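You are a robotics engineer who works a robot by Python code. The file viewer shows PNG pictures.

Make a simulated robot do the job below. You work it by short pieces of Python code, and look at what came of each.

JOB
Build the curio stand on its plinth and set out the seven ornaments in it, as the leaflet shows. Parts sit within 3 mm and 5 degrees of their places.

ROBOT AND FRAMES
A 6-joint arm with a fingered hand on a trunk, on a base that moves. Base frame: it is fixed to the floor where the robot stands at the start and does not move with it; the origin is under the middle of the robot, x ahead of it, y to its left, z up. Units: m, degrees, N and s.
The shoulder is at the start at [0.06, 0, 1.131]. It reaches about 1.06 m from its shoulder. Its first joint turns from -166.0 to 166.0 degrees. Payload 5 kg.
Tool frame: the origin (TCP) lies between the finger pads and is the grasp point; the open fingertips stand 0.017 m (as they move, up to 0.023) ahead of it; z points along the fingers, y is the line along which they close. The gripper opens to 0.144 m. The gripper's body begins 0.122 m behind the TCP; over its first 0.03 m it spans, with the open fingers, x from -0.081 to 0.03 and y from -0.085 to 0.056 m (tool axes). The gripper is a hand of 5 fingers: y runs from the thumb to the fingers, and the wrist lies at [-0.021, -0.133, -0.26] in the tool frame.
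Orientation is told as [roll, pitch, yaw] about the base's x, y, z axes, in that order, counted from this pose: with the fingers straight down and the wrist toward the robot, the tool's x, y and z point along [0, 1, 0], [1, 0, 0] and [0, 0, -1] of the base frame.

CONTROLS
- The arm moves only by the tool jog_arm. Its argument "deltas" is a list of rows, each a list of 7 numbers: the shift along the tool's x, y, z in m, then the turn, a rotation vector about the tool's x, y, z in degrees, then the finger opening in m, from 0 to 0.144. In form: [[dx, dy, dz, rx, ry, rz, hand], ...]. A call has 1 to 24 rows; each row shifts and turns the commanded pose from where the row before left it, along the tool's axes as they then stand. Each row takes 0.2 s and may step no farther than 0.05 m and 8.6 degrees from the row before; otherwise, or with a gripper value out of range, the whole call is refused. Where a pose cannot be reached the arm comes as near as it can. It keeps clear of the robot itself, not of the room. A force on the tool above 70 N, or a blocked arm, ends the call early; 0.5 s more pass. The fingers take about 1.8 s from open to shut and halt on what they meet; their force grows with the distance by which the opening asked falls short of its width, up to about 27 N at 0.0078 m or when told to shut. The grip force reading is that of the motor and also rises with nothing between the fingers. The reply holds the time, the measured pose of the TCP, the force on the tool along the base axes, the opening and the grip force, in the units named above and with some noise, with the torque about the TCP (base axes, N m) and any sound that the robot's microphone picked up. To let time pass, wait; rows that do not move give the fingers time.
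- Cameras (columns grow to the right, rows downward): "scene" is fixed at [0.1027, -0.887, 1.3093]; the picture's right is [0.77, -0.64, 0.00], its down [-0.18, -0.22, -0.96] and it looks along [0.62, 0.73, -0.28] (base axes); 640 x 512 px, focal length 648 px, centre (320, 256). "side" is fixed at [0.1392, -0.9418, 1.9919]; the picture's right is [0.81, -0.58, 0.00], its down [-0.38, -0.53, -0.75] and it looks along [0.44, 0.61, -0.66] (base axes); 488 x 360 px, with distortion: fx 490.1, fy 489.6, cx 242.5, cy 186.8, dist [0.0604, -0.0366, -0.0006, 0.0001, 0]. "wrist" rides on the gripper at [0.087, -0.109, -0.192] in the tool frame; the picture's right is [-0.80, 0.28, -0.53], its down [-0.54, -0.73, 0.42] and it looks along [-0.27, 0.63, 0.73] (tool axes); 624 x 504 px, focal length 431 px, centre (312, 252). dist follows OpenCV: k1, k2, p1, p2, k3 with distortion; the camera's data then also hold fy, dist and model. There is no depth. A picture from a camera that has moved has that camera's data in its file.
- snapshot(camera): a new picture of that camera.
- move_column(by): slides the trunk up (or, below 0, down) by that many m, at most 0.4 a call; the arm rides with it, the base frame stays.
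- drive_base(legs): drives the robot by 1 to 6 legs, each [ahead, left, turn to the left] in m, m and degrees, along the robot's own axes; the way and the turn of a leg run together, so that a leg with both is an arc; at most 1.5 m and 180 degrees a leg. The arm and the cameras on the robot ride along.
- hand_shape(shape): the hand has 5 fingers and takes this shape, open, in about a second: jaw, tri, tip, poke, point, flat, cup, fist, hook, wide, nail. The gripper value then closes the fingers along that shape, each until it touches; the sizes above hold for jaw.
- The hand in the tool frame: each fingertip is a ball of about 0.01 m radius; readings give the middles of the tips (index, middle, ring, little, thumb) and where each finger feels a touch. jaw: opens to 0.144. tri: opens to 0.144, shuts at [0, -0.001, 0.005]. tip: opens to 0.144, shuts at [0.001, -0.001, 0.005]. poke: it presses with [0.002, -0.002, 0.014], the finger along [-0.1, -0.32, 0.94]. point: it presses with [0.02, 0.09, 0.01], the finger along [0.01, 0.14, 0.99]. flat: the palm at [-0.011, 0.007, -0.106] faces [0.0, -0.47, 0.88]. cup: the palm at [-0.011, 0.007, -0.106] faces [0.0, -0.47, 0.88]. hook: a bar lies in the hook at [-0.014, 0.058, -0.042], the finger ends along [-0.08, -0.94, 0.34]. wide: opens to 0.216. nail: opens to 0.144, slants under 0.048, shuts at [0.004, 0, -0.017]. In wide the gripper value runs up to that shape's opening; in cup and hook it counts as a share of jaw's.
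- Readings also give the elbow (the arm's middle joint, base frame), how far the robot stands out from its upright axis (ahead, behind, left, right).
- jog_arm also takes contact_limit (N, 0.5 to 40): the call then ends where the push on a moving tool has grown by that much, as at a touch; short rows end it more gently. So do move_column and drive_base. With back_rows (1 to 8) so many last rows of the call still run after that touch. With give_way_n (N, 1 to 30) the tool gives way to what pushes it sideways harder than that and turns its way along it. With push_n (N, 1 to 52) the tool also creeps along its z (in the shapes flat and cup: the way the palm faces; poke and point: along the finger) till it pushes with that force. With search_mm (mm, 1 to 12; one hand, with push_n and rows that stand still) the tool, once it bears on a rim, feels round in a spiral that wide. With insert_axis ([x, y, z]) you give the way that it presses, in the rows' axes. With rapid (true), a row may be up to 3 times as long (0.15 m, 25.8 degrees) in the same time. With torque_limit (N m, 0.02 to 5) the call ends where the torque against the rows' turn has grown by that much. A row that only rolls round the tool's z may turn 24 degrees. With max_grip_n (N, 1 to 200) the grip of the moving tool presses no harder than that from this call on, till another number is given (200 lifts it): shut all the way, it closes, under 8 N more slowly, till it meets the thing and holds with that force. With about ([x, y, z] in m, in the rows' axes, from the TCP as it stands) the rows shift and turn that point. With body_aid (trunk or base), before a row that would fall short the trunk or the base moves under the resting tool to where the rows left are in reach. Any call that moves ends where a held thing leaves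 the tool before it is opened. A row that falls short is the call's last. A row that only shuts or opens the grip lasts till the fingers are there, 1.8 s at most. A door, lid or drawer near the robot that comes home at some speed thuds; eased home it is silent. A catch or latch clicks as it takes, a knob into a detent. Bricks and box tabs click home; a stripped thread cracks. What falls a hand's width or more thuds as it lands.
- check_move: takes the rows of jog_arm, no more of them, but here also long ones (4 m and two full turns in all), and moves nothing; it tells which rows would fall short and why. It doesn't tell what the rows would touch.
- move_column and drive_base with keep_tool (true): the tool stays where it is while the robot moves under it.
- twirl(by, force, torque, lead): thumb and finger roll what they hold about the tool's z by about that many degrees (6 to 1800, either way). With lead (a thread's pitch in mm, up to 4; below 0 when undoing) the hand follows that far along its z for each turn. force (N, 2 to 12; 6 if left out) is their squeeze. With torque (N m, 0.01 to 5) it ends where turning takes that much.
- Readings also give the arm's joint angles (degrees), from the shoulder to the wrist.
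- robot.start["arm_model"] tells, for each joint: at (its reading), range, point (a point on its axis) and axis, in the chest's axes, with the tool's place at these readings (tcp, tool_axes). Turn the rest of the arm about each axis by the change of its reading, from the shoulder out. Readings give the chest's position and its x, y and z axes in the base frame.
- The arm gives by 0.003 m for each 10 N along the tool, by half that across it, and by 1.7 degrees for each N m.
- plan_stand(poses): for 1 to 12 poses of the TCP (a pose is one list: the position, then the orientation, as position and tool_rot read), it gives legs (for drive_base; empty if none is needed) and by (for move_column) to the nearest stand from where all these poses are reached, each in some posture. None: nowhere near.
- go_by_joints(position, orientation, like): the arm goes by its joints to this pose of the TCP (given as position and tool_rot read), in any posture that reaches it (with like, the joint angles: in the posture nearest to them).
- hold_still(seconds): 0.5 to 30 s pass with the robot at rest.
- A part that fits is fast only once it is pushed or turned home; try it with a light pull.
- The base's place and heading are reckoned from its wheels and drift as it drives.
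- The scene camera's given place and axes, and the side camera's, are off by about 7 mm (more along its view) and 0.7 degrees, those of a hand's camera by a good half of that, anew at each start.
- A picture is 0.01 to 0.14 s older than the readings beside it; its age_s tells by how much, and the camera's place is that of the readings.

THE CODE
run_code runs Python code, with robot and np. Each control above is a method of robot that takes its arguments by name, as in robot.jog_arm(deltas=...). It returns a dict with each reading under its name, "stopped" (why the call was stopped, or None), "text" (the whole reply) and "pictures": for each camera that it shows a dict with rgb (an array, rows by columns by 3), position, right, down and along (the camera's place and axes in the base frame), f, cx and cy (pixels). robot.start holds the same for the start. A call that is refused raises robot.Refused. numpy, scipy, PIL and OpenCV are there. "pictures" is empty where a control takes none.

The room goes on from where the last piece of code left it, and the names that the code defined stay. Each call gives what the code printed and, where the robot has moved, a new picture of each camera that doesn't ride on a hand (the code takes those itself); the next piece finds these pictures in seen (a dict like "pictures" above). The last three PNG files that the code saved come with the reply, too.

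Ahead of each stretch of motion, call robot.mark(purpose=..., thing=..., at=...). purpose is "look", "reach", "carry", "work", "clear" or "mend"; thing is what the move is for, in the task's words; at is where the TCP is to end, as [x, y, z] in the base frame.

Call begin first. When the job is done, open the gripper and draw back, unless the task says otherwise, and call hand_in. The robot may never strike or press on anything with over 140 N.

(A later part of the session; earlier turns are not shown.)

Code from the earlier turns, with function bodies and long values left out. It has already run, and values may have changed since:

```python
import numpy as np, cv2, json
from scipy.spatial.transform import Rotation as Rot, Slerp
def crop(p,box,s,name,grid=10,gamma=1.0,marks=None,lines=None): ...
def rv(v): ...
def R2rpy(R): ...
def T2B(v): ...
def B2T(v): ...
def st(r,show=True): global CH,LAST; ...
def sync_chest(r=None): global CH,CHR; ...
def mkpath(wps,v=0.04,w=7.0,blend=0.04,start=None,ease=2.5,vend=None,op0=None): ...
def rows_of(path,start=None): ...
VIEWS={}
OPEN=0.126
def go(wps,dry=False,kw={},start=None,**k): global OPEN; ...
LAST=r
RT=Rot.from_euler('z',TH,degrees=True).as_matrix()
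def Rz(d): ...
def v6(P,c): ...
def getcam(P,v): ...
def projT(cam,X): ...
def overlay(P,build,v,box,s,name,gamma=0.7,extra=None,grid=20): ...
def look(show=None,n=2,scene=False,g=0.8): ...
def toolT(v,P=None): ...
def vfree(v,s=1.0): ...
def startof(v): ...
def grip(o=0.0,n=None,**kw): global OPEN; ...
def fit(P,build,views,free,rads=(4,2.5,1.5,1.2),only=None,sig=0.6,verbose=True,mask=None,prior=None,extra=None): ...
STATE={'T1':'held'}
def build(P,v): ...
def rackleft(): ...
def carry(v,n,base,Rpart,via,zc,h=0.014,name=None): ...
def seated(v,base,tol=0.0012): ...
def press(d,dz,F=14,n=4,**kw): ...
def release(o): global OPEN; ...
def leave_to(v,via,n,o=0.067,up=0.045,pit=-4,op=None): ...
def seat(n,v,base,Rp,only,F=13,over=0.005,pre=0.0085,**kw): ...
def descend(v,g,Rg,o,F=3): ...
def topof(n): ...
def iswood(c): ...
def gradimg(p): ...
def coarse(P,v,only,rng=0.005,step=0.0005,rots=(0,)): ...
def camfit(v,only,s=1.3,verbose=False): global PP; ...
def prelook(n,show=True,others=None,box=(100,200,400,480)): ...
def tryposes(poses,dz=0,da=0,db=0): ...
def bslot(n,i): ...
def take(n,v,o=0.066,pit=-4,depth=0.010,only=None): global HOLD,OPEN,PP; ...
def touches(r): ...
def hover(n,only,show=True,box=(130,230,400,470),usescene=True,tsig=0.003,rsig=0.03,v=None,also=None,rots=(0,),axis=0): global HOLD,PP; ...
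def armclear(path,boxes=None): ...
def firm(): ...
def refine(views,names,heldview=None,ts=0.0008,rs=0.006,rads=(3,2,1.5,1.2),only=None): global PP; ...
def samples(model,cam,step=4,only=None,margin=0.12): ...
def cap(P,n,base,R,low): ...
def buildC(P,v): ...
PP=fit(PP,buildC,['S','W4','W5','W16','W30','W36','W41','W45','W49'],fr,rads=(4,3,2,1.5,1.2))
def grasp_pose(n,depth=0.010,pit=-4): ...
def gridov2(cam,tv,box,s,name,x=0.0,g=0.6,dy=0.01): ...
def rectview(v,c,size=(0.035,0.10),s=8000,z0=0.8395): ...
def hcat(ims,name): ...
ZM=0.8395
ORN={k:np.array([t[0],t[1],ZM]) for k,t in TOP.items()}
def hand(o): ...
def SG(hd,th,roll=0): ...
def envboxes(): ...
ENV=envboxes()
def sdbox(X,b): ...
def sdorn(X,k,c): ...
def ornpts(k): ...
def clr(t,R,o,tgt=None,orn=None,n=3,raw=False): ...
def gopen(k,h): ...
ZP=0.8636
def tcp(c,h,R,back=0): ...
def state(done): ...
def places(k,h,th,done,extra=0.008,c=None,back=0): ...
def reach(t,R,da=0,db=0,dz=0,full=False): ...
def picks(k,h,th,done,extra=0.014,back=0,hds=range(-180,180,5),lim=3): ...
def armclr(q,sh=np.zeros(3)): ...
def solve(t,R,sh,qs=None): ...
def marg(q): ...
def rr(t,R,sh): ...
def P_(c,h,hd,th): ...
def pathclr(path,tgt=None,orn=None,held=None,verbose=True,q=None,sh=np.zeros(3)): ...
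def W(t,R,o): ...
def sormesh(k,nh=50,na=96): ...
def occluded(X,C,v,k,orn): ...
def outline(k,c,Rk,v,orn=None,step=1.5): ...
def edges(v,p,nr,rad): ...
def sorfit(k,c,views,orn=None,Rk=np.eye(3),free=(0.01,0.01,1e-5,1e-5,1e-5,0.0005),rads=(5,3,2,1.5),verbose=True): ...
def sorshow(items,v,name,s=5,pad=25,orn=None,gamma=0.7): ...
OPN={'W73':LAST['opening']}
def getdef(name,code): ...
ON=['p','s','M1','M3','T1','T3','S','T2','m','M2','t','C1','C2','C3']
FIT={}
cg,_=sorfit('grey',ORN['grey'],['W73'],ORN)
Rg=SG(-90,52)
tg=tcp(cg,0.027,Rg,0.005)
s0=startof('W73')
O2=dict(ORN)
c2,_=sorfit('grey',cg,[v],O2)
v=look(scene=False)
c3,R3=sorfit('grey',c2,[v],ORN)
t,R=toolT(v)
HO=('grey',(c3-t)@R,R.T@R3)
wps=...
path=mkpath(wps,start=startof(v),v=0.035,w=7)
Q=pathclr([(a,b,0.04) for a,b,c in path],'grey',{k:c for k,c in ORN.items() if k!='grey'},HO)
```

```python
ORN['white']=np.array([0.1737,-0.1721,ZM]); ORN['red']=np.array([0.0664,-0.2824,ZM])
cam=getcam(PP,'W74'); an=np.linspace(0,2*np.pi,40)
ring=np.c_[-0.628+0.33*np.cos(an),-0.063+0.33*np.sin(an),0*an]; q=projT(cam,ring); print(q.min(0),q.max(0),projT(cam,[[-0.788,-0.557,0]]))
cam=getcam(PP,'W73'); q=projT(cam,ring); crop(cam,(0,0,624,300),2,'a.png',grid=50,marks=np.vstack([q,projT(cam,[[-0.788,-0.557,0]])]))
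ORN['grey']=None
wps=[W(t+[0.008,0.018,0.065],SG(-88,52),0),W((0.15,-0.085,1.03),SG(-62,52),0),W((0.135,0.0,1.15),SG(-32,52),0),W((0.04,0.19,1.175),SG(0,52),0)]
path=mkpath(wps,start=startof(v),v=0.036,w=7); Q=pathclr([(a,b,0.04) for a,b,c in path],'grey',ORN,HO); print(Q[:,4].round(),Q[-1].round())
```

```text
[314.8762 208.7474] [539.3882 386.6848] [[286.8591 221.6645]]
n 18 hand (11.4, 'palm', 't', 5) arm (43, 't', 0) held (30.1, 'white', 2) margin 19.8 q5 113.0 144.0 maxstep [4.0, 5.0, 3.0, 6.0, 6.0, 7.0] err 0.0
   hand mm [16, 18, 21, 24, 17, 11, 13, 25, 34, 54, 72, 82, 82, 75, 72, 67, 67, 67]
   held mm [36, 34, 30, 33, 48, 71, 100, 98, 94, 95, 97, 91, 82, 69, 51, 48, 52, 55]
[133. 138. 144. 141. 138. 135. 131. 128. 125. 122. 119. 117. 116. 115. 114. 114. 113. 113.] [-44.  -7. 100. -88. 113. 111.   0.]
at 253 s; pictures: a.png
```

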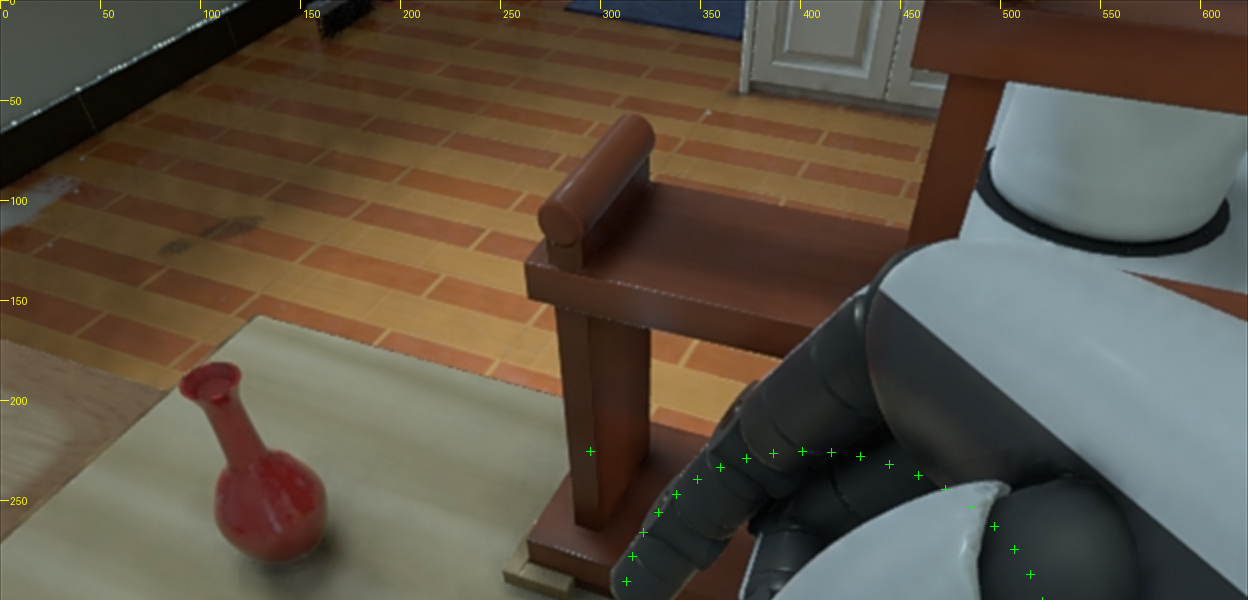

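```python
wps=[W(t+[0.01,0.02,0.065],SG(-89,52),0),W((0.17,-0.08,1.03),SG(-67,52),0),W((0.15,0.0,1.155),SG(-36,52),0),W((0.04,0.19,1.175),SG(0,52),0)]
path=mkpath(wps,start=startof(v),v=0.034,w=6.5); Q=pathclr([(a,b,0.04) for a,b,c in path],'grey',ORN,HO)
assert min(clr(B2T(p),RT.T@R,0.04,'grey',ORN,raw=True) for p,R,o in path)>14
robot.mark(purpose='carry',thing='grey jar',at=list(T2B((-0.034,0.098,0.895))))
r=go(wps,start=startof(v),v=0.034,w=6.5)
assert not r['stopped'] and r['gripper_force']>6 and r['opening']>0.03
r=st(robot.drive_base(legs=[[-0.14,-0.10,0]])); sync_chest(); print(r['robot x, y, heading'])
v=look(show='w.png',scene=True); OPN[v]=LAST['opening']
```

```text
n 19 hand (17.4, 'index', 'm', 0) arm (43, 't', 0) held (28.9, 'white', 2) margin 17.1 q5 113.0 147.0 maxstep [4.0, 5.0, 5.0, 7.0, 9.0, 8.0] err 0.0
   hand mm [17, 19, 22, 34, 34, 34, 36, 43, 51, 61, 76, 84, 87, 80, 75, 75, 68, 67, 67]
   held mm [36, 35, 28, 30, 47, 73, 103, 116, 112, 111, 112, 109, 98, 87, 69, 53, 49, 52, 55]
t=257.1 T [0.0428 0.1915 1.1736] rpyT [ 37.8  -0.5 -90.2] F [-0.2, 0.2, -0.5] open 0.0369 gf 9.4 q [-44.4, -6.2, 0.0, 99.0, -88.2, 113.6, 110.3] stop None
    ['touch: [[-0.0002, 0.019, 0.0046], -, -, -, [0.0003, -0.0218, 0.0038]]', "joints allow a turn about the tool's z of: [100.0, -90.0]"]
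t=258.7 T [-0.1004  0.093   1.174 ] rpyT [ 37.5  -0.4 -90.1] F [-0.5, 0.2, -0.6] open 0.0367 gf 9.9 q [-44.4, -6.2, 0.0, 99.0, -88.1, 113.6, 110.3] stop None
    ['touch: [[0.0004, 0.0184, 0.0046], -, -, -, [0.0006, -0.0214, 0.0039]]']
[0.0989, -0.3714, 18.9]
at 259 s; pictures: scene, side, w.png
```

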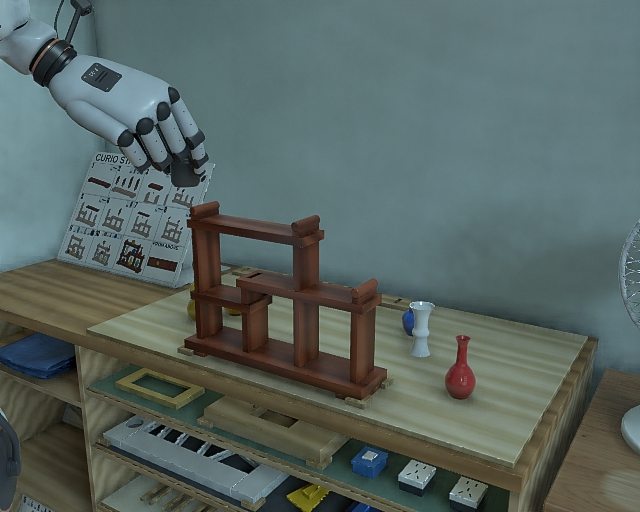

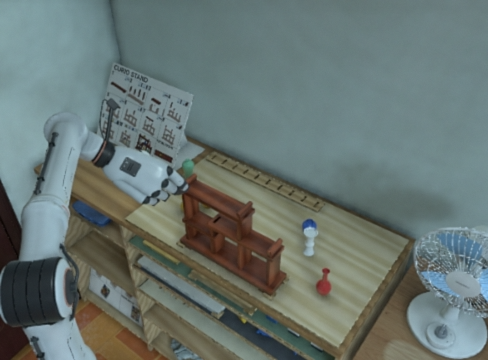

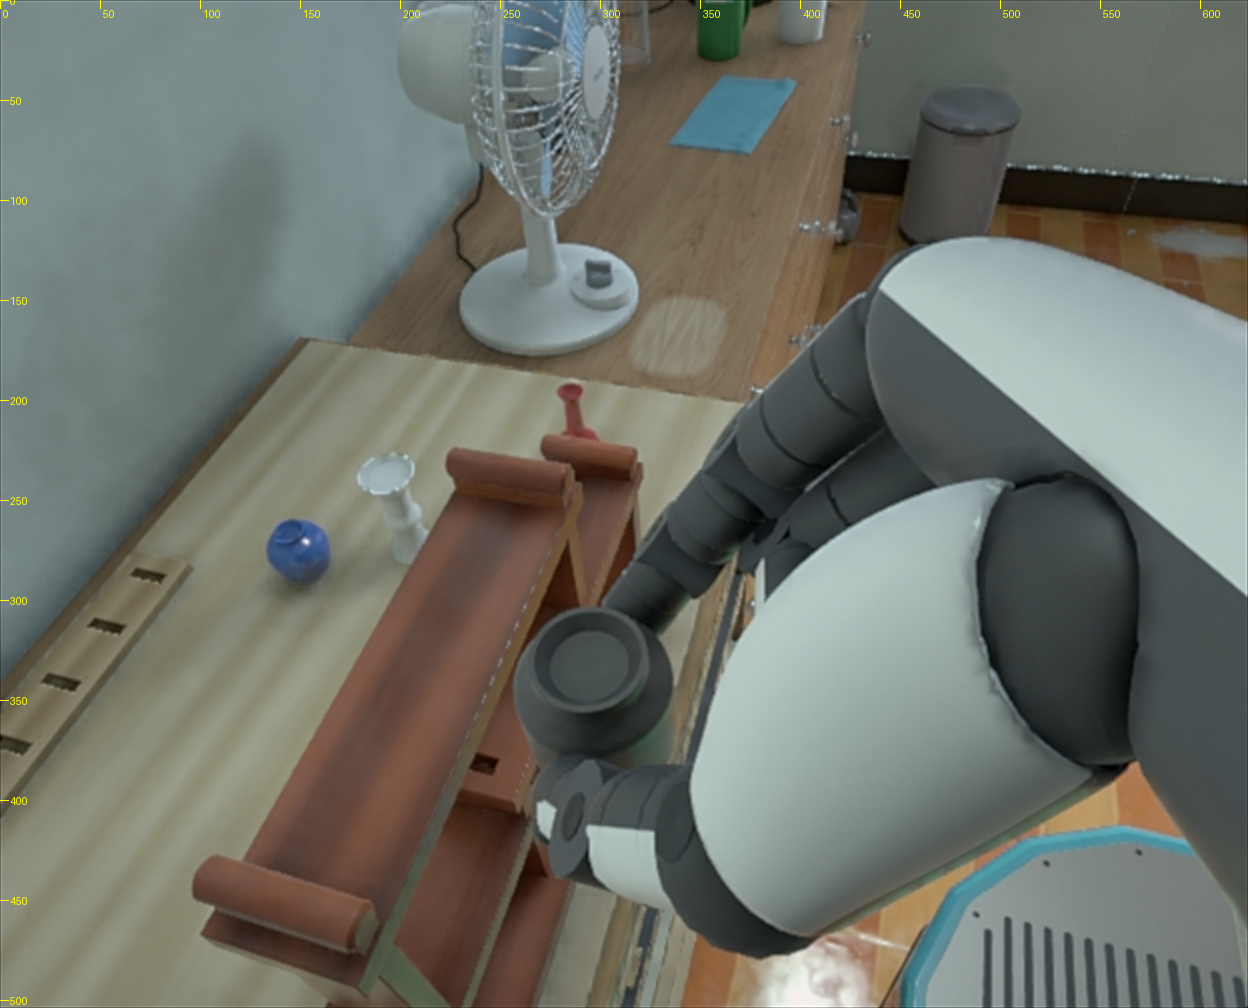

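```python
camfit(v,ON,verbose=2); t,R=toolT(v); print(t,B2T(LAST['position']),R2rpy(R))
def heldfit(v,HO,sig=(0.0015,0.001,0.0015,0.01,0.1,0.0003),rads=(5,3,2,1.5)):
    k,ct,Ro=HO; t,R=toolT(v); c,Rk=sorfit(k,t+R@ct,[v]+(['S'+v[1:]] if 0 else []),{},R@Ro,free=sig,rads=rads); return (k,(c-t)@R,R.T@Rk),c,Rk
H2,c,Rk=heldfit(v,HO); print(HO[1],H2[1])
sorshow([('grey',c,Rk)],v,'a.png',s=5,pad=60); sorshow([('grey',c,Rk)],'S'+v[1:],'b.png',s=8,pad=30)
crop(VIEWS['W75'],(220,260,380,440),5,'c.png',grid=20,gamma=0.7)
```

```text
{'W76': (432, 0.32)}
W76_0=0.0015(0.0003); W76_1=0.0014(0.0004); W76_2=-0.0013(0.0004); W76_3=-0.0020(0.0009); W76_4=0.0019(0.0009); W76_5=-0.0077(0.0007)
[-0.0998  0.0916  1.1733] [-0.1004  0.093   1.174 ] [ 37.5278  -0.4561 -90.405 ]
grey [-0.0929  0.0919  1.1421] tilt [0.  1.2] dr 0.2 sd [0.3 0.6 1.1] {'W76': (51, 0.17)}
[-0.0141 -0.0003  0.0287] [-0.0135 -0.0006  0.0289]
at 259 s; pictures: a.png, b.png, c.png
```

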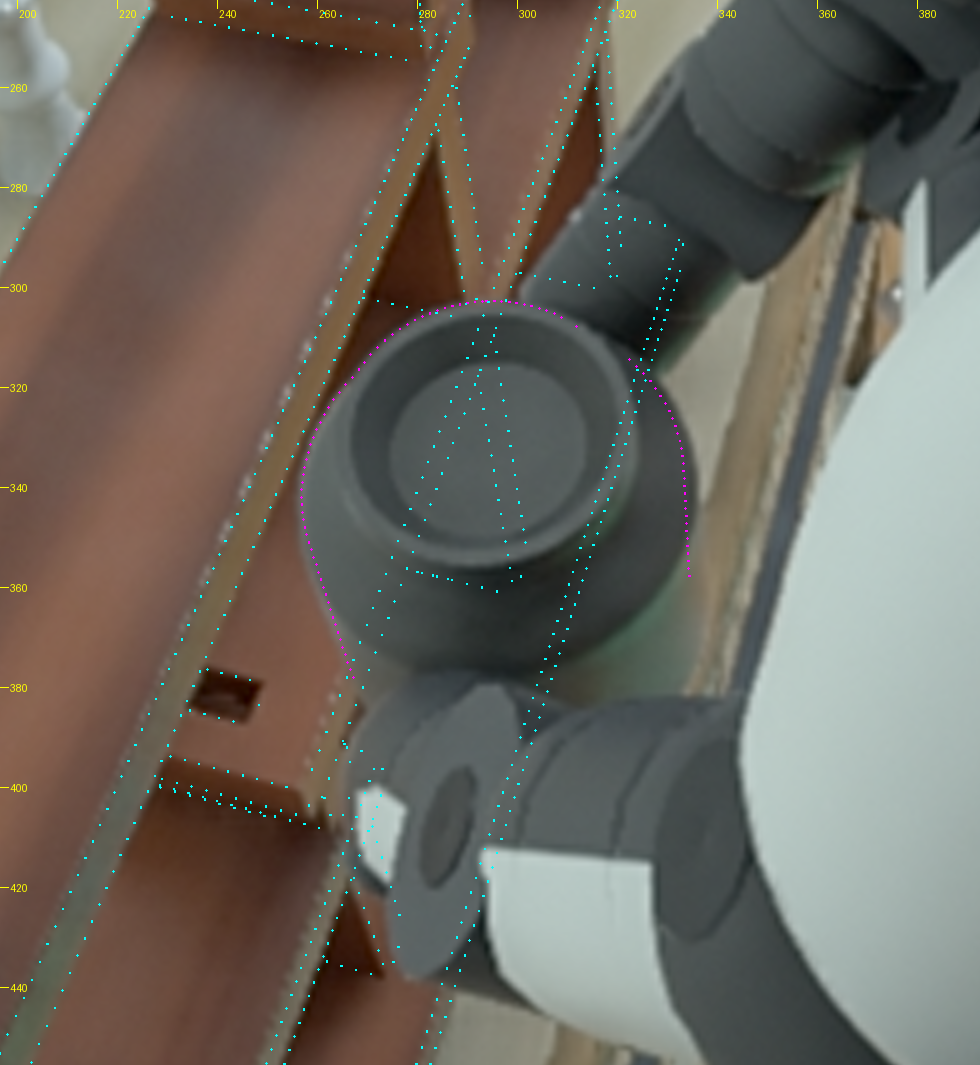

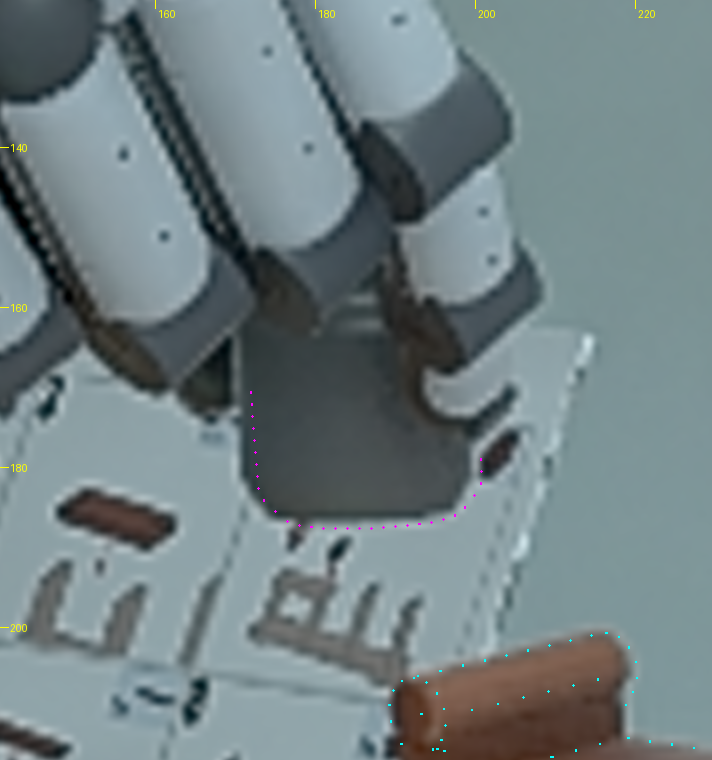

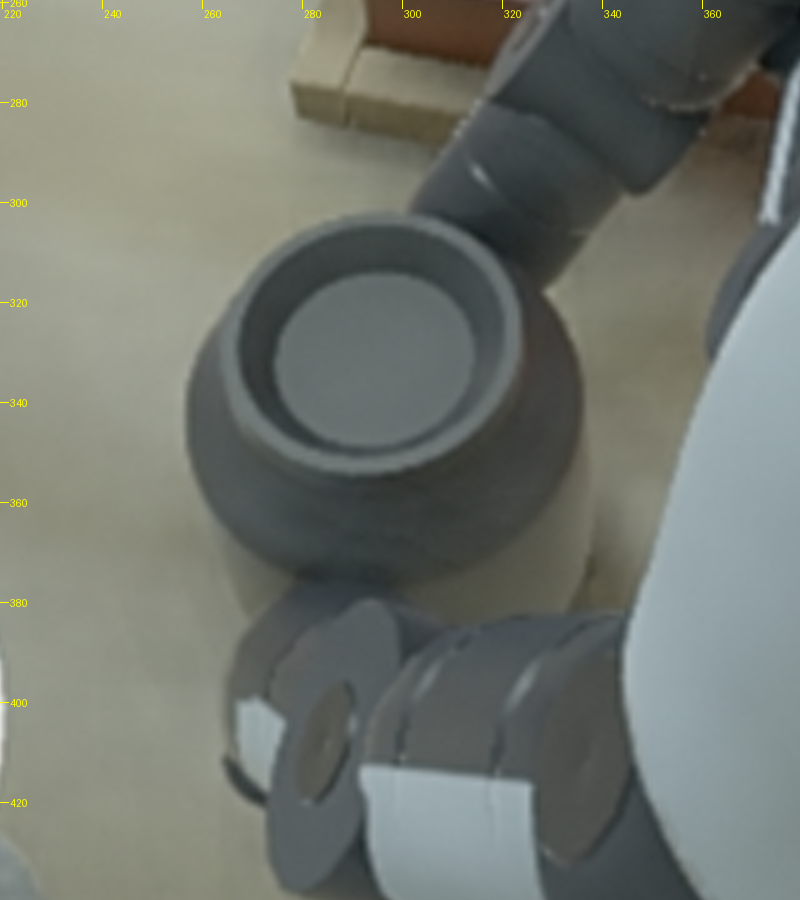

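```python
HO=H2
def heldT(HO,c,R): return np.array(c)-R@HO[1]
Rf=SG(0,52)
for a in (-0.026,-0.028,-0.030,-0.032):
    tt=heldT(HO,[a,0.098,ZP],Rf); print(a,clr(tt,Rf,0.042,'grey',ORN))
r=st(robot.move_column(by=-0.15)); sync_chest()
assert not r['stopped']
th_=heldT(HO,[-0.056,0.098,ZP+0.006],Rf)
wps=[W(th_+[-0.02,0,0.02],Rf,0),W(th_,Rf,0)]
path=mkpath(wps,v=0.028,blend=0.02); Q=pathclr([(a,b,0.04) for a,b,c in path],'grey',ORN,HO)
go(wps,v=0.028,blend=0.02)
v=look(scene=True); OPN[v]=LAST['opening']; camfit(v,ON,verbose=2); t,R=toolT(v); print(t,th_,R2rpy(R))
H2,c,Rk=heldfit(v,HO); print(H2[1]); overlay(PP,build,v,(100,100,500,500),3,'a.png')
```

```text
-0.026 [(1.7, 'itip', 'M3'), (3.2, 'ttip', 'M1'), (13.0, 'index', 's')]
-0.028 [(3.0, 'itip', 'M3'), (4.4, 'ttip', 'M1'), (14.7, 'index', 's')]
-0.03 [(4.3, 'itip', 'M3'), (5.5, 'ttip', 'M1'), (16.1, 'ttip', 'p')]
-0.032 [(5.6, 'itip', 'M3'), (6.7, 'ttip', 'M1'), (16.1, 'ttip', 'p')]
t=261.1 T [-0.1008  0.0907  1.0231] rpyT [ 37.6  -0.3 -90.1] F [0.4, 0.3, -0.6] open 0.0358 gf 9.7 q [-44.3, -6.1, 0.0, 99.0, -88.1, 113.5, 110.4] stop None
    ['touch: [[0.001, 0.0201, 0.0066], -, -, -, [0.0, -0.0216, 0.0042]]']
n 7 hand (25.4, 'itip', 'M3', 6) arm (177, 't', 6) held (6.2, 'p', 6) margin 37.3 q5 95.0 112.0 maxstep [1.0, 2.0, 3.0, 2.0, 4.0, 5.0] err 0.0
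   hand mm [60, 53, 49, 43, 40, 29, 25]
   held mm [50, 46, 35, 30, 27, 12, 6]
t=262.9 T [-0.0622  0.0985  0.9022] rpyT [ 37.9  -0.3 -90.2] F [-0.1, 0.6, 0.1] open 0.0358 gf 9.3 q [-41.6, 0.8, 0.0, 108.8, -81.2, 96.0, 130.5] stop None
    ['touch: [[0.0003, 0.0205, 0.0061], -, -, -, [0.0009, -0.0213, 0.004]]', "joints allow a turn about the tool's z of: [90.0, -100.0]"]
{'W77': (899, 0.39)}
W77_0=-0.0009(0.0001); W77_1=-0.0018(0.0000); W77_2=-0.0001(0.0000); W77_3=0.0012(0.0002); W77_4=0.0071(0.0004); W77_5=-0.0018(0.0003)
[-0.065   0.097   0.9034] [-0.0632  0.0974  0.9007] [ 37.7304  -0.0803 -90.1294]
grey [-0.0592  0.0973  0.8733] tilt [1.5 0.6] dr 0.3 sd [0.3 0.6 1.1] {'W77': (75, 0.27)}
[-0.0138 -0.0003  0.0273]
at 263 s; pictures: scene, side, a.png
```

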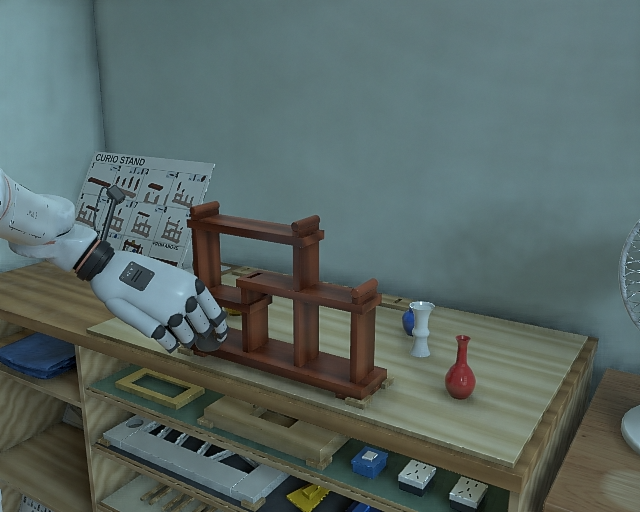

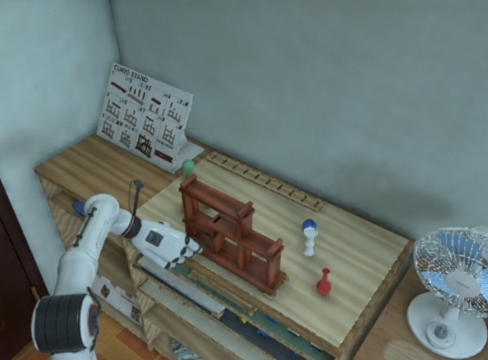

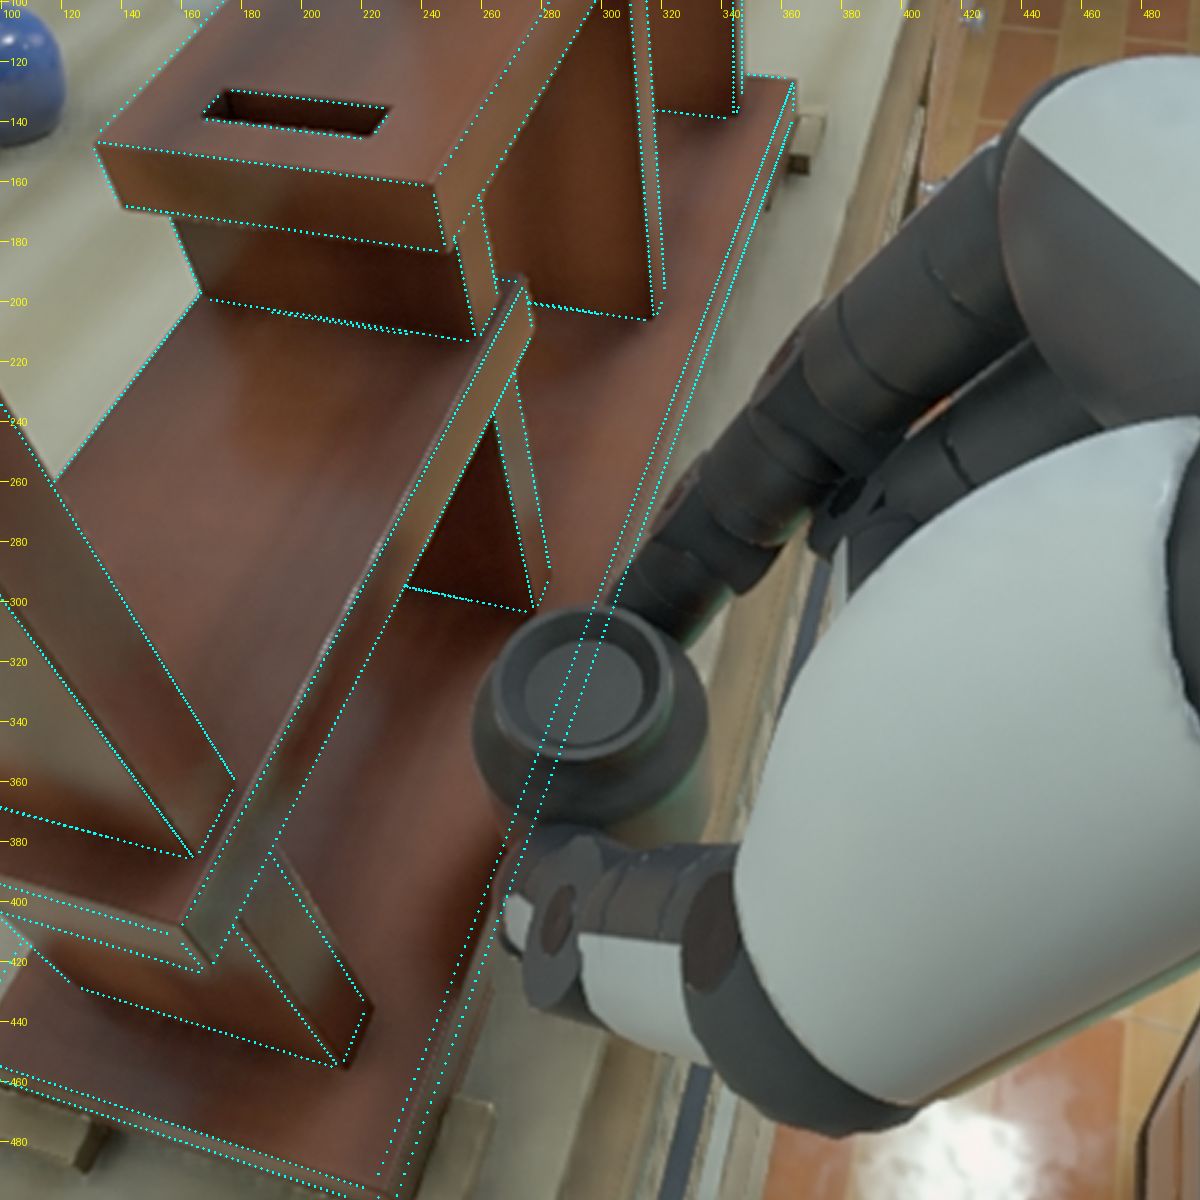

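```python
PPold=dict(PP); STATEold=dict(STATE)
IDEAL={'M1':(0,0),'M3':(1,0),'T1':(2,0),'T3':(3,0),'s':(0.5,0.0706),'T2':(0,0.084),'S':(1,0.084),'m':(2,0.1106),'M2':(2,0.124),'t':(1,0.1946),'C1':(0,0.208),'C2':(2,0.208),'C3':(3,0.124)}
def partpose(P,n):
    i,z=IDEAL[n]; R=Rz(P['pyaw']); d=v6(P,'q'+n)
    Rs=np.eye(3) if STATE[n][2][0,0]>0 else Rz(180)
    return np.array([P['pa'],P['pb'],P['pz']])+R@[0,(1.5-i)*0.1,z]+d[:3],rv(d[3:])@R@Rs
for n in IDEAL:
    for i in range(6): PP[f'q{n}_{i}']=0.
def refitstand(views,ts=0.0003,rs=0.002,rads=(3,2,1.5,1.2)):
    global PP,ENV
    fr={'pa':0.003,'pb':0.003,'pyaw':0.5}
    for w in views:
        if w[0]=='W': fr.update(vfree(w,1.5))
    for n in IDEAL: fr.update({f'q{n}_{i}':(ts if i<3 else rs) for i in range(6)})
    PP=fit(PP,build,views,fr,rads=rads,only=ON,prior={k:PP[k] for k in('pa','pb','pyaw')},verbose=False)
    print({k:round(PP[k],4) for k in('pa','pb','pyaw')}); print({n:(v6(PP,'q'+n)[:3]*1000).round(1).tolist() for n in IDEAL})
    for w in views:
        if w[0]=='W': print(w,toolT(w)[0],B2T(VIEWS[w]['tcp']))
    ENV=envboxes()
refitstand(['W73','W74','W76','W77','S76','S77','S72'])
overlay(PP,build,v,(100,100,500,500),3,'a.png'); overlay(PP,build,'S76',(170,190,400,410),5,'b.png')
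```

```text
{'pa': np.float64(0.0025), 'pb': np.float64(-0.0016), 'pyaw': np.float64(-0.0827)}
{'M1': [-0.2, 0.0, 0.2], 'M3': [-0.4, -0.1, 0.2], 'T1': [0.2, -0.2, 0.4], 'T3': [0.4, -0.1, 0.2], 's': [0.1, -0.1, 0.2], 'T2': [0.4, 0.0, 0.2], 'S': [-0.2, -0.4, 0.4], 'm': [-0.1, -0.5, 0.6], 'M2': [0.3, -0.2, 0.2], 't': [-0.1, -0.3, 0.2], 'C1': [-0.1, -0.5, 0.4], 'C2': [-0.1, 0.1, 0.5], 'C3': [0.6, -0.1, 0.2]}
W73 [ 0.1276 -0.0958  0.9339] [nan nan nan]
W74 [ 0.106  -0.142   0.8701] [nan nan nan]
W76 [-0.0998  0.092   1.1718] [nan nan nan]
W77 [-0.0625  0.0973  0.9019] [nan nan nan]
at 263 s; pictures: a.png, b.png
```

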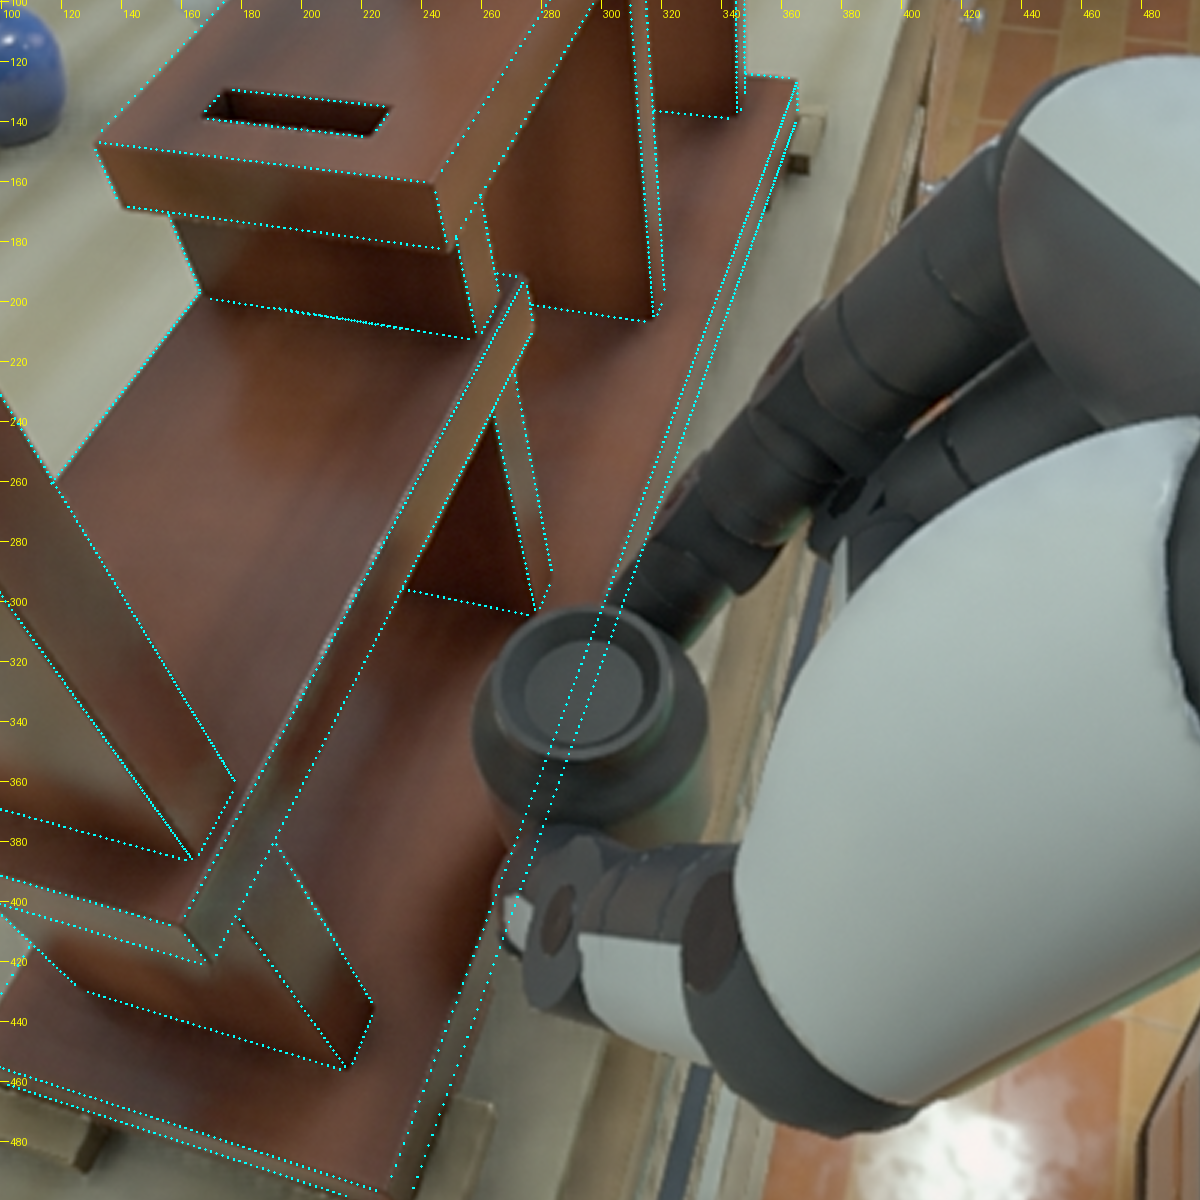

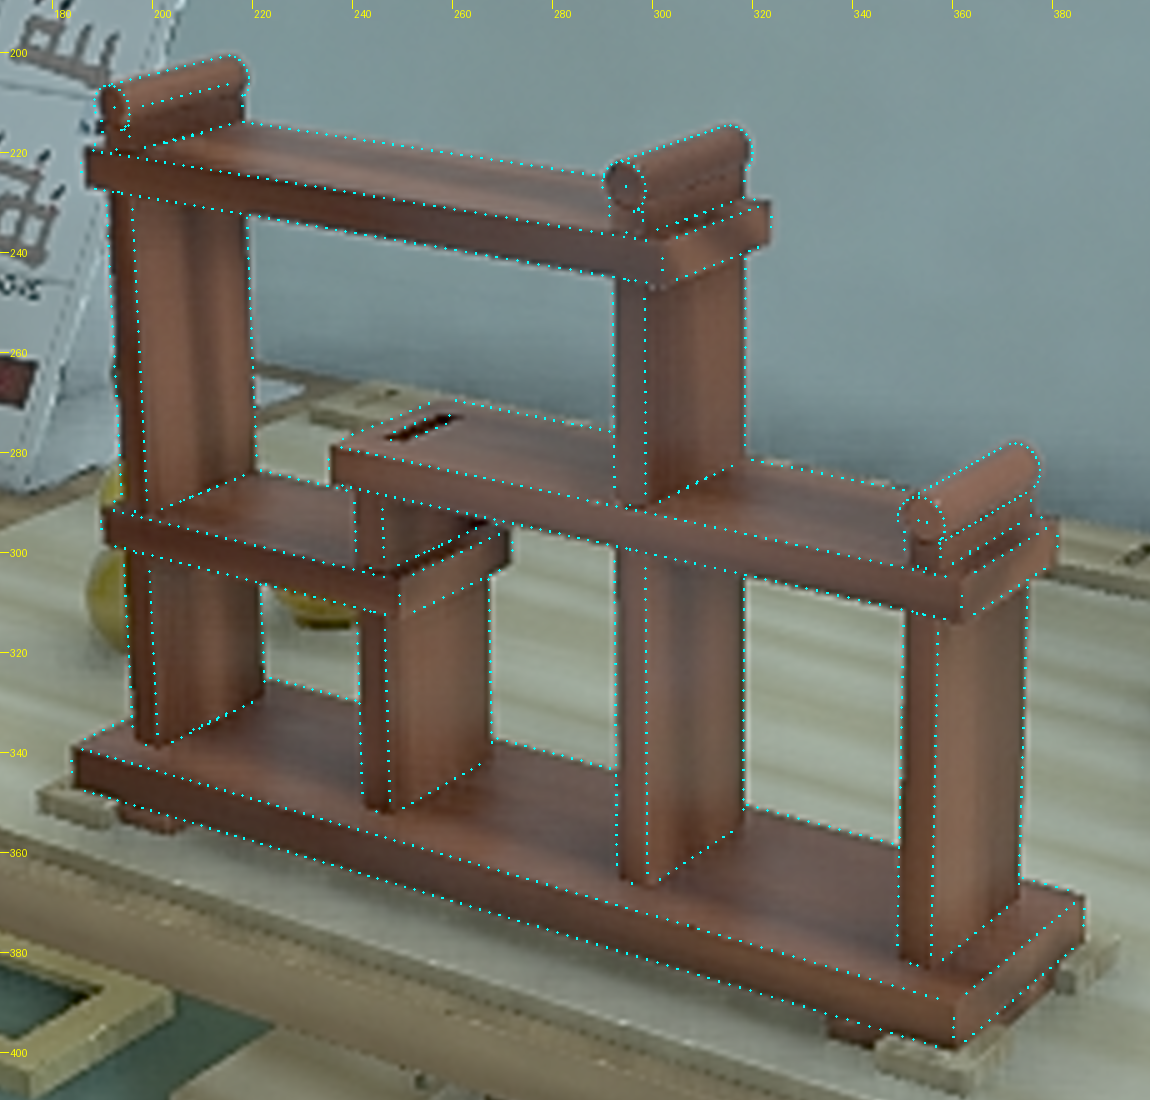

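```python
def bay(i,z): return np.array([PP['pa'],PP['pb'],PP['pz']])+Rz(PP['pyaw'])@[0,(1.5-i)*0.1,z]
TGT={'grey':bay(0.5,0),'yel':bay(1.5,0),'green':bay(2.5,0),'white':bay(0.5,0.084),'blue':bay(1.5,0.124),'red':bay(2.5,0.124),'gold':bay(1,0.208)}
print(TGT)
def setdown(v,HO,c,Rf,via=None,F=2.0,up=0.004,dry=False,sp=0.012):
    s=startof(v); g=heldT(HO,c,Rf)
    wps=[W(x,Rf,0) for x in (via or [])]+[W(g+[0,0,up],Rf,0)]
    path=mkpath(wps,start=s,v=sp,ease=1.5,blend=0.008,op0=0)+[(T2B(g+[0,0,z]),RT@Rf,0) for z in (0.002,0.0008,-0.0004,-0.0015)]
    pathclr([(a,b,LAST['opening']) for a,b,_ in path[:-2]],HO[0],ORN,HO)
    rows=rows_of(path,s); assert not robot.check_move(deltas=rows).get('would fall short')
    if not dry: return st(robot.jog_arm(deltas=rows,contact_limit=F))
cs=np.array([-0.0275,0.0989,ZP]); print(clr(heldT(HO,cs,Rf),Rf,0.042,'grey',ORN))
setdown(v,HO,cs,Rf)
v=look(scene=True); OPN[v]=LAST['opening']; camfit(v,ON); t,R=toolT(v); print(t,heldT(HO,cs,Rf),R2rpy(R),clr(t,R,0.042,'grey',ORN))
H2,c,Rk=heldfit(v,HO); print(robot.hold_still(seconds=0.5)['contact_force'] if 0 else ''); sorshow([('grey',c,Rk)],v,'a.png',s=4,pad=90)
```

```text
{'grey': array([0.0026, 0.0984, 0.8636]), 'yel': array([ 0.0025, -0.0016,  0.8636]), 'green': array([ 0.0023, -0.1016,  0.8636]), 'white': array([0.0026, 0.0984, 0.9476]), 'blue': array([ 0.0025, -0.0016,  0.9876]), 'red': array([ 0.0023, -0.1016,  0.9876]), 'gold': array([0.0025, 0.0484, 1.0716])}
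[(3.6, 'itip', 'M3'), (4.0, 'ttip', 'M1'), (15.8, 'index', 's')]
n 6 hand (5.6, 'itip', 'M3', 3) arm (150, 't', 3) held (0.6, 'p', 5) margin 38.5 q5 93.0 96.0 maxstep [1.0, 1.0, 1.0, 0.0, 1.0, 0.0] err 0.0
   hand mm [22, 14, 8, 5, 5, 5]
   held mm [6, 5, 4, 3, 1, 0]
t=265.7 T [-0.0357  0.0995  0.8931] rpyT [ 38.2   0.4 -89.6] F [0.1, 0.0, 0.1] open 0.0361 gf 10.6 q [-39.3, 3.9, 0.0, 106.3, -80.0, 92.1, 131.2] stop stopped in row 8: the force on the tool changed by as much as was asked; the commanded pose now lies on the row's line, as far along as the tool got
    ['touch: [[-0.0004, 0.0199, 0.0057], -, -, -, [0.0009, -0.0211, 0.0041]]', "joints allow a turn about the tool's z of: [90.0, -100.0]", "stopped in row 8: the force on the tool changed by as much as was asked; the commanded pose now lies on the row's line, as far along as the tool got"]
[-0.0349  0.0986  0.8932] [-0.0347  0.0983  0.8947] [ 38.1163   0.3027 -89.8213] [(3.8, 'ttip', 'M1'), (4.0, 'itip', 'M3'), (14.7, 'itip', 'p')]
grey [-0.0259  0.0988  0.8634] tilt [-4.5  0.4] dr 0.2 sd [0.3 0.6 1.1] {'W78': (48, 0.27)}
at 266 s; pictures: scene, side, a.png
```

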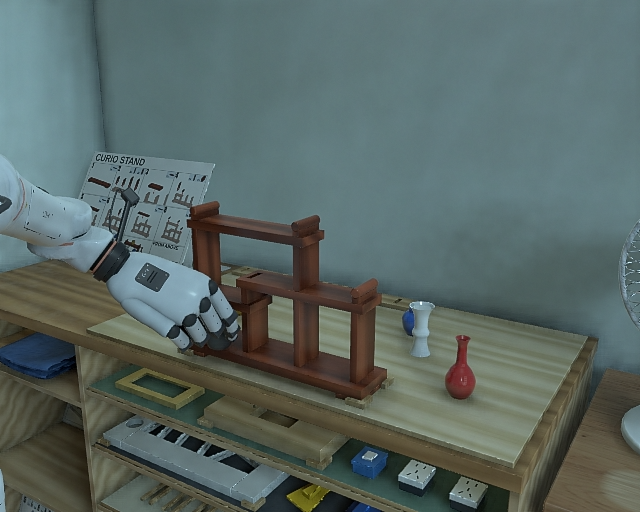

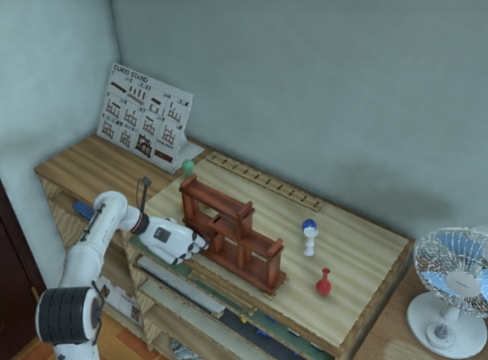

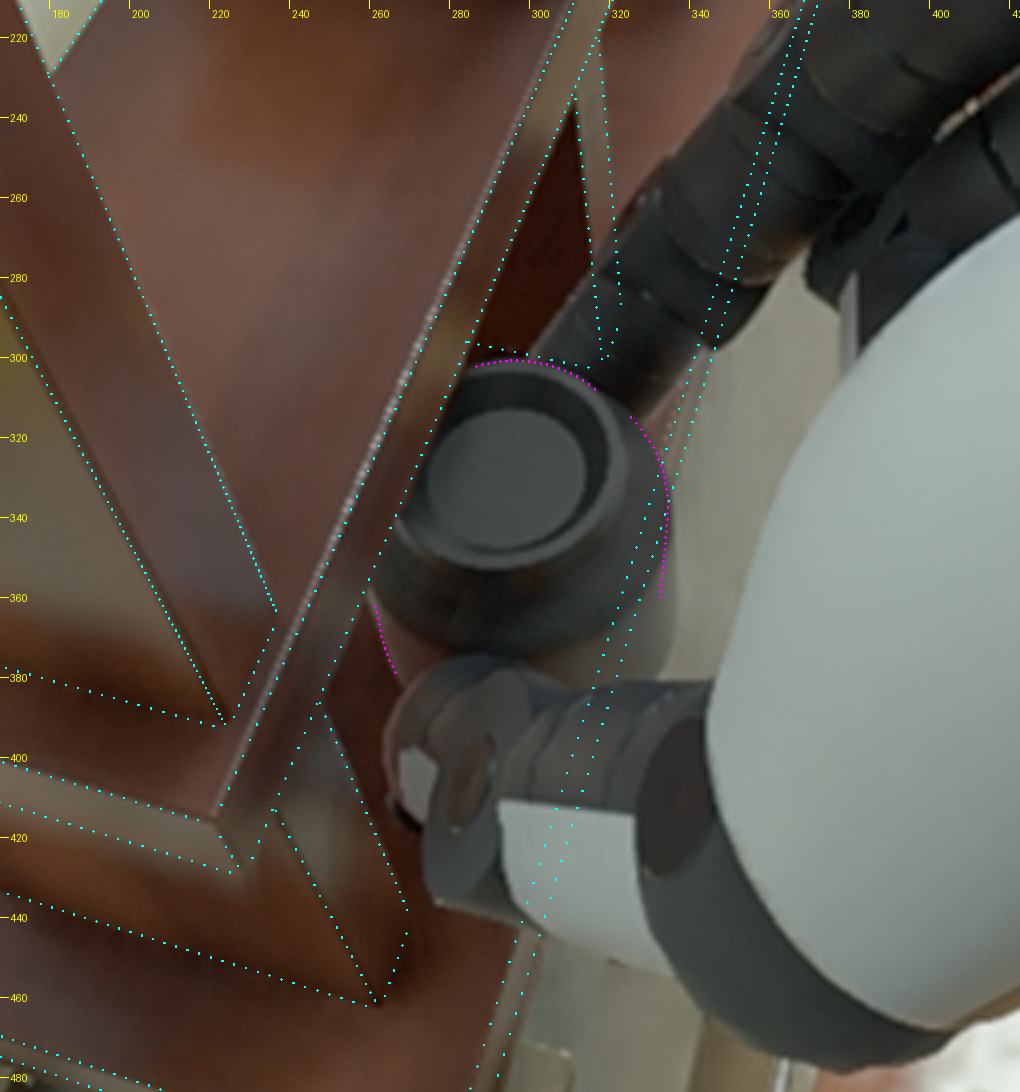

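```python
def vpush(v,k,c0,cT,h,Rp,o0,op,reff=0.009,dry=False,db=0.001,margin=0.005,short=0.0):
    "from the released grip: back off behind the thing, narrow the fingers, push it to cT"
    global OPEN
    s=startof(v); t0=B2T(s[0]); L=(op+0.021)/2
    ds=np.arange(0.005,0.04,0.0001); dd=sdorn(np.c_[-ds,0*ds+L,0*ds+h],k,np.zeros(3)); d=ds[np.argmax(dd>reff)]
    u=np.array(cT)-c0; u[2]=0; u/=np.linalg.norm(u); uh=np.cross([0,0,1],Rp[:,1]); uh/=np.linalg.norm(uh); lf=-Rp[:,1]
    tb=np.array(c0)+[0,0,h]-0.005*Rp[:,2]-(d+margin)*uh+db*lf; te=np.array(cT)+[0,0,h]-0.005*Rp[:,2]-(d+short)*uh+db*lf
    back=[]; sl=Slerp([0,1],Rot.from_matrix([s[1],RT@Rp]))
    for f,fz,o in [(0.2,0,o0),(0.55,0.1,o0),(0.85,0.5,o0),(1,0.85,(o0+op)/2),(1,1,op)]:
        x=t0+(tb-t0)*f; x[2]=t0[2]+(tb[2]-t0[2])*fz; back.append((T2B(x),sl(f).as_matrix(),o))
    fw=mkpath([W(te,Rp,op)],start=back[-1][:2],v=0.005,ease=1.5,vend=2.5,op0=op)
    O=dict(ORN); O[k]=np.array(c0); print('d',d.round(4),'back',[clr(B2T(p),RT.T@R,o,None,O,n=1)[0] for p,R,o in back]); O[k]=np.array(cT); print('end',te.round(4),clr(te,Rp,op,k,O))
    rows=rows_of(back+fw,s); assert not robot.check_move(deltas=rows).get('would fall short')
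    if dry: return
    r=st(robot.jog_arm(deltas=rows,contact_limit=4)); OPEN=op; return te
c0=t+R@HO[1]; c0[2]=ZP; print(c0)
vpush(v,'grey',c0,TGT['grey'],0.022,Rf,0.042,0.016,dry=True)
```

```text
[-0.0277  0.0994  0.8636]
d 0.0224 back [(2.4, 'itip', 'grey'), (4.8, 'itip', 'grey'), (8.2, 'itip', 'grey'), (5.6, 'itip', 'grey'), (1.7, 'itip', 'grey')]
end [-0.0229  0.0994  0.8895] [(3.7, 'index', 'M3'), (4.8, 'ttip', 'M1'), (8.4, 'index', 's')]
at 266 s; pictures: scene, side
```

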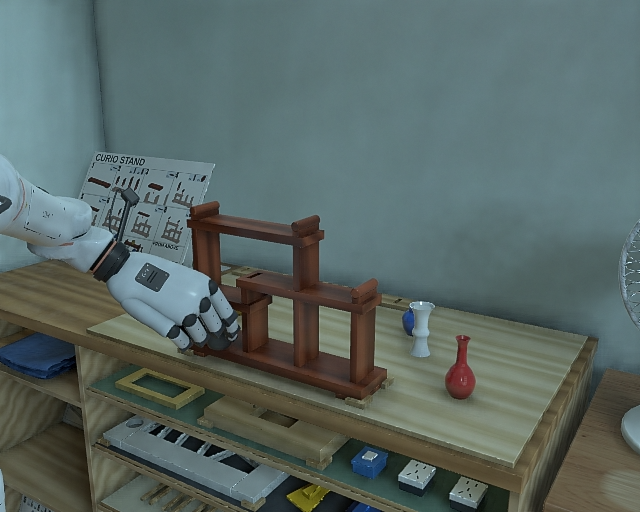

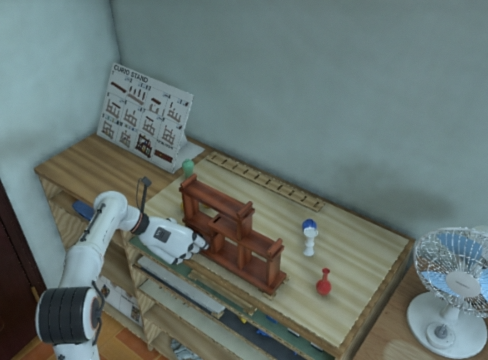

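```python
Rp=SG(0,42)
vpush(v,'grey',c0,TGT['grey'],0.022,Rp,0.042,0.016,dry=True,margin=0.007)
robot.mark(purpose='clear',thing='grey jar',at=list(LAST['position']))
r=release(0.042); print(LAST['fingertips'])
robot.mark(purpose='work',thing='grey jar',at=list(T2B((-0.024,0.0994,0.889))))
te=vpush(v,'grey',c0,TGT['grey'],0.022,Rp,0.042,0.016,margin=0.007); print(LAST['fingertips'])
v=look(scene=True); OPN[v]=LAST['opening']; camfit(v,ON); t,R=toolT(v); print(t,te,R2rpy(R))
c,Rk=sorfit('grey',TGT['grey'],[v],{}); sorshow([('grey',c,Rk)],v,'a.png',s=4,pad=90)
```

```text
d 0.0224 back [(2.5, 'itip', 'grey'), (5.3, 'itip', 'grey'), (9.2, 'itip', 'grey'), (7.1, 'itip', 'grey'), (3.3, 'itip', 'grey')]
end [-0.0235  0.0994  0.8889] [(6.5, 'index', 'M3'), (6.7, 'ttip', 'M1'), (10.8, 'ttip', 'p')]
t=266.5 T [-0.0357  0.0997  0.8931] rpyT [ 38.2   0.4 -89.6] F [-0.7, 0.5, -0.5] open 0.0403 gf 0.2 q [-39.3, 3.9, 0.0, 106.3, -80.0, 92.1, 131.2] stop None
    ['mean force: [-0.22, 0.05, 0.08]', "joints allow a turn about the tool's z of: [90.0, -100.0]"]
[[-0.0003, 0.0296, 0.006], [-0.0119, -0.0033, -0.0836], [-0.0363, -0.0056, -0.093], [-0.0525, -0.007, -0.0997], [0.0002, -0.0326, 0.0043]]
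d 0.0224 back [(2.5, 'itip', 'grey'), (5.3, 'itip', 'grey'), (9.2, 'itip', 'grey'), (7.1, 'itip', 'grey'), (3.3, 'itip', 'grey')]
end [-0.0235  0.0994  0.8889] [(6.5, 'index', 'M3'), (6.7, 'ttip', 'M1'), (10.8, 'ttip', 'p')]
t=271.2 T [-0.0245  0.1007  0.8894] rpyT [ 47.8  -0.1 -89.7] F [0.5, -0.9, 0.6] open 0.0169 gf 0.0 q [-40.9, 3.9, 0.0, 111.9, -87.1, 87.8, 146.4] stop None
    ["joints allow a turn about the tool's z of: [70.0, -100.0]"]
[[0.0008, 0.0174, 0.0049], [-0.0125, -0.0048, -0.0668], [-0.0348, -0.0096, -0.0789], [-0.0513, -0.0116, -0.0873], [-0.0005, -0.0187, 0.0038]]
[-0.0232  0.0991  0.8888] [-0.0235  0.0994  0.8889] [ 47.7946  -0.1364 -89.9245]
grey [0.004  0.1008 0.8636] tilt [-0.  0.] dr 0.2 sd [0.7 0.5 0. ] {'W79': (13, 0.24)}
at 271 s; pictures: scene, side, a.png
```

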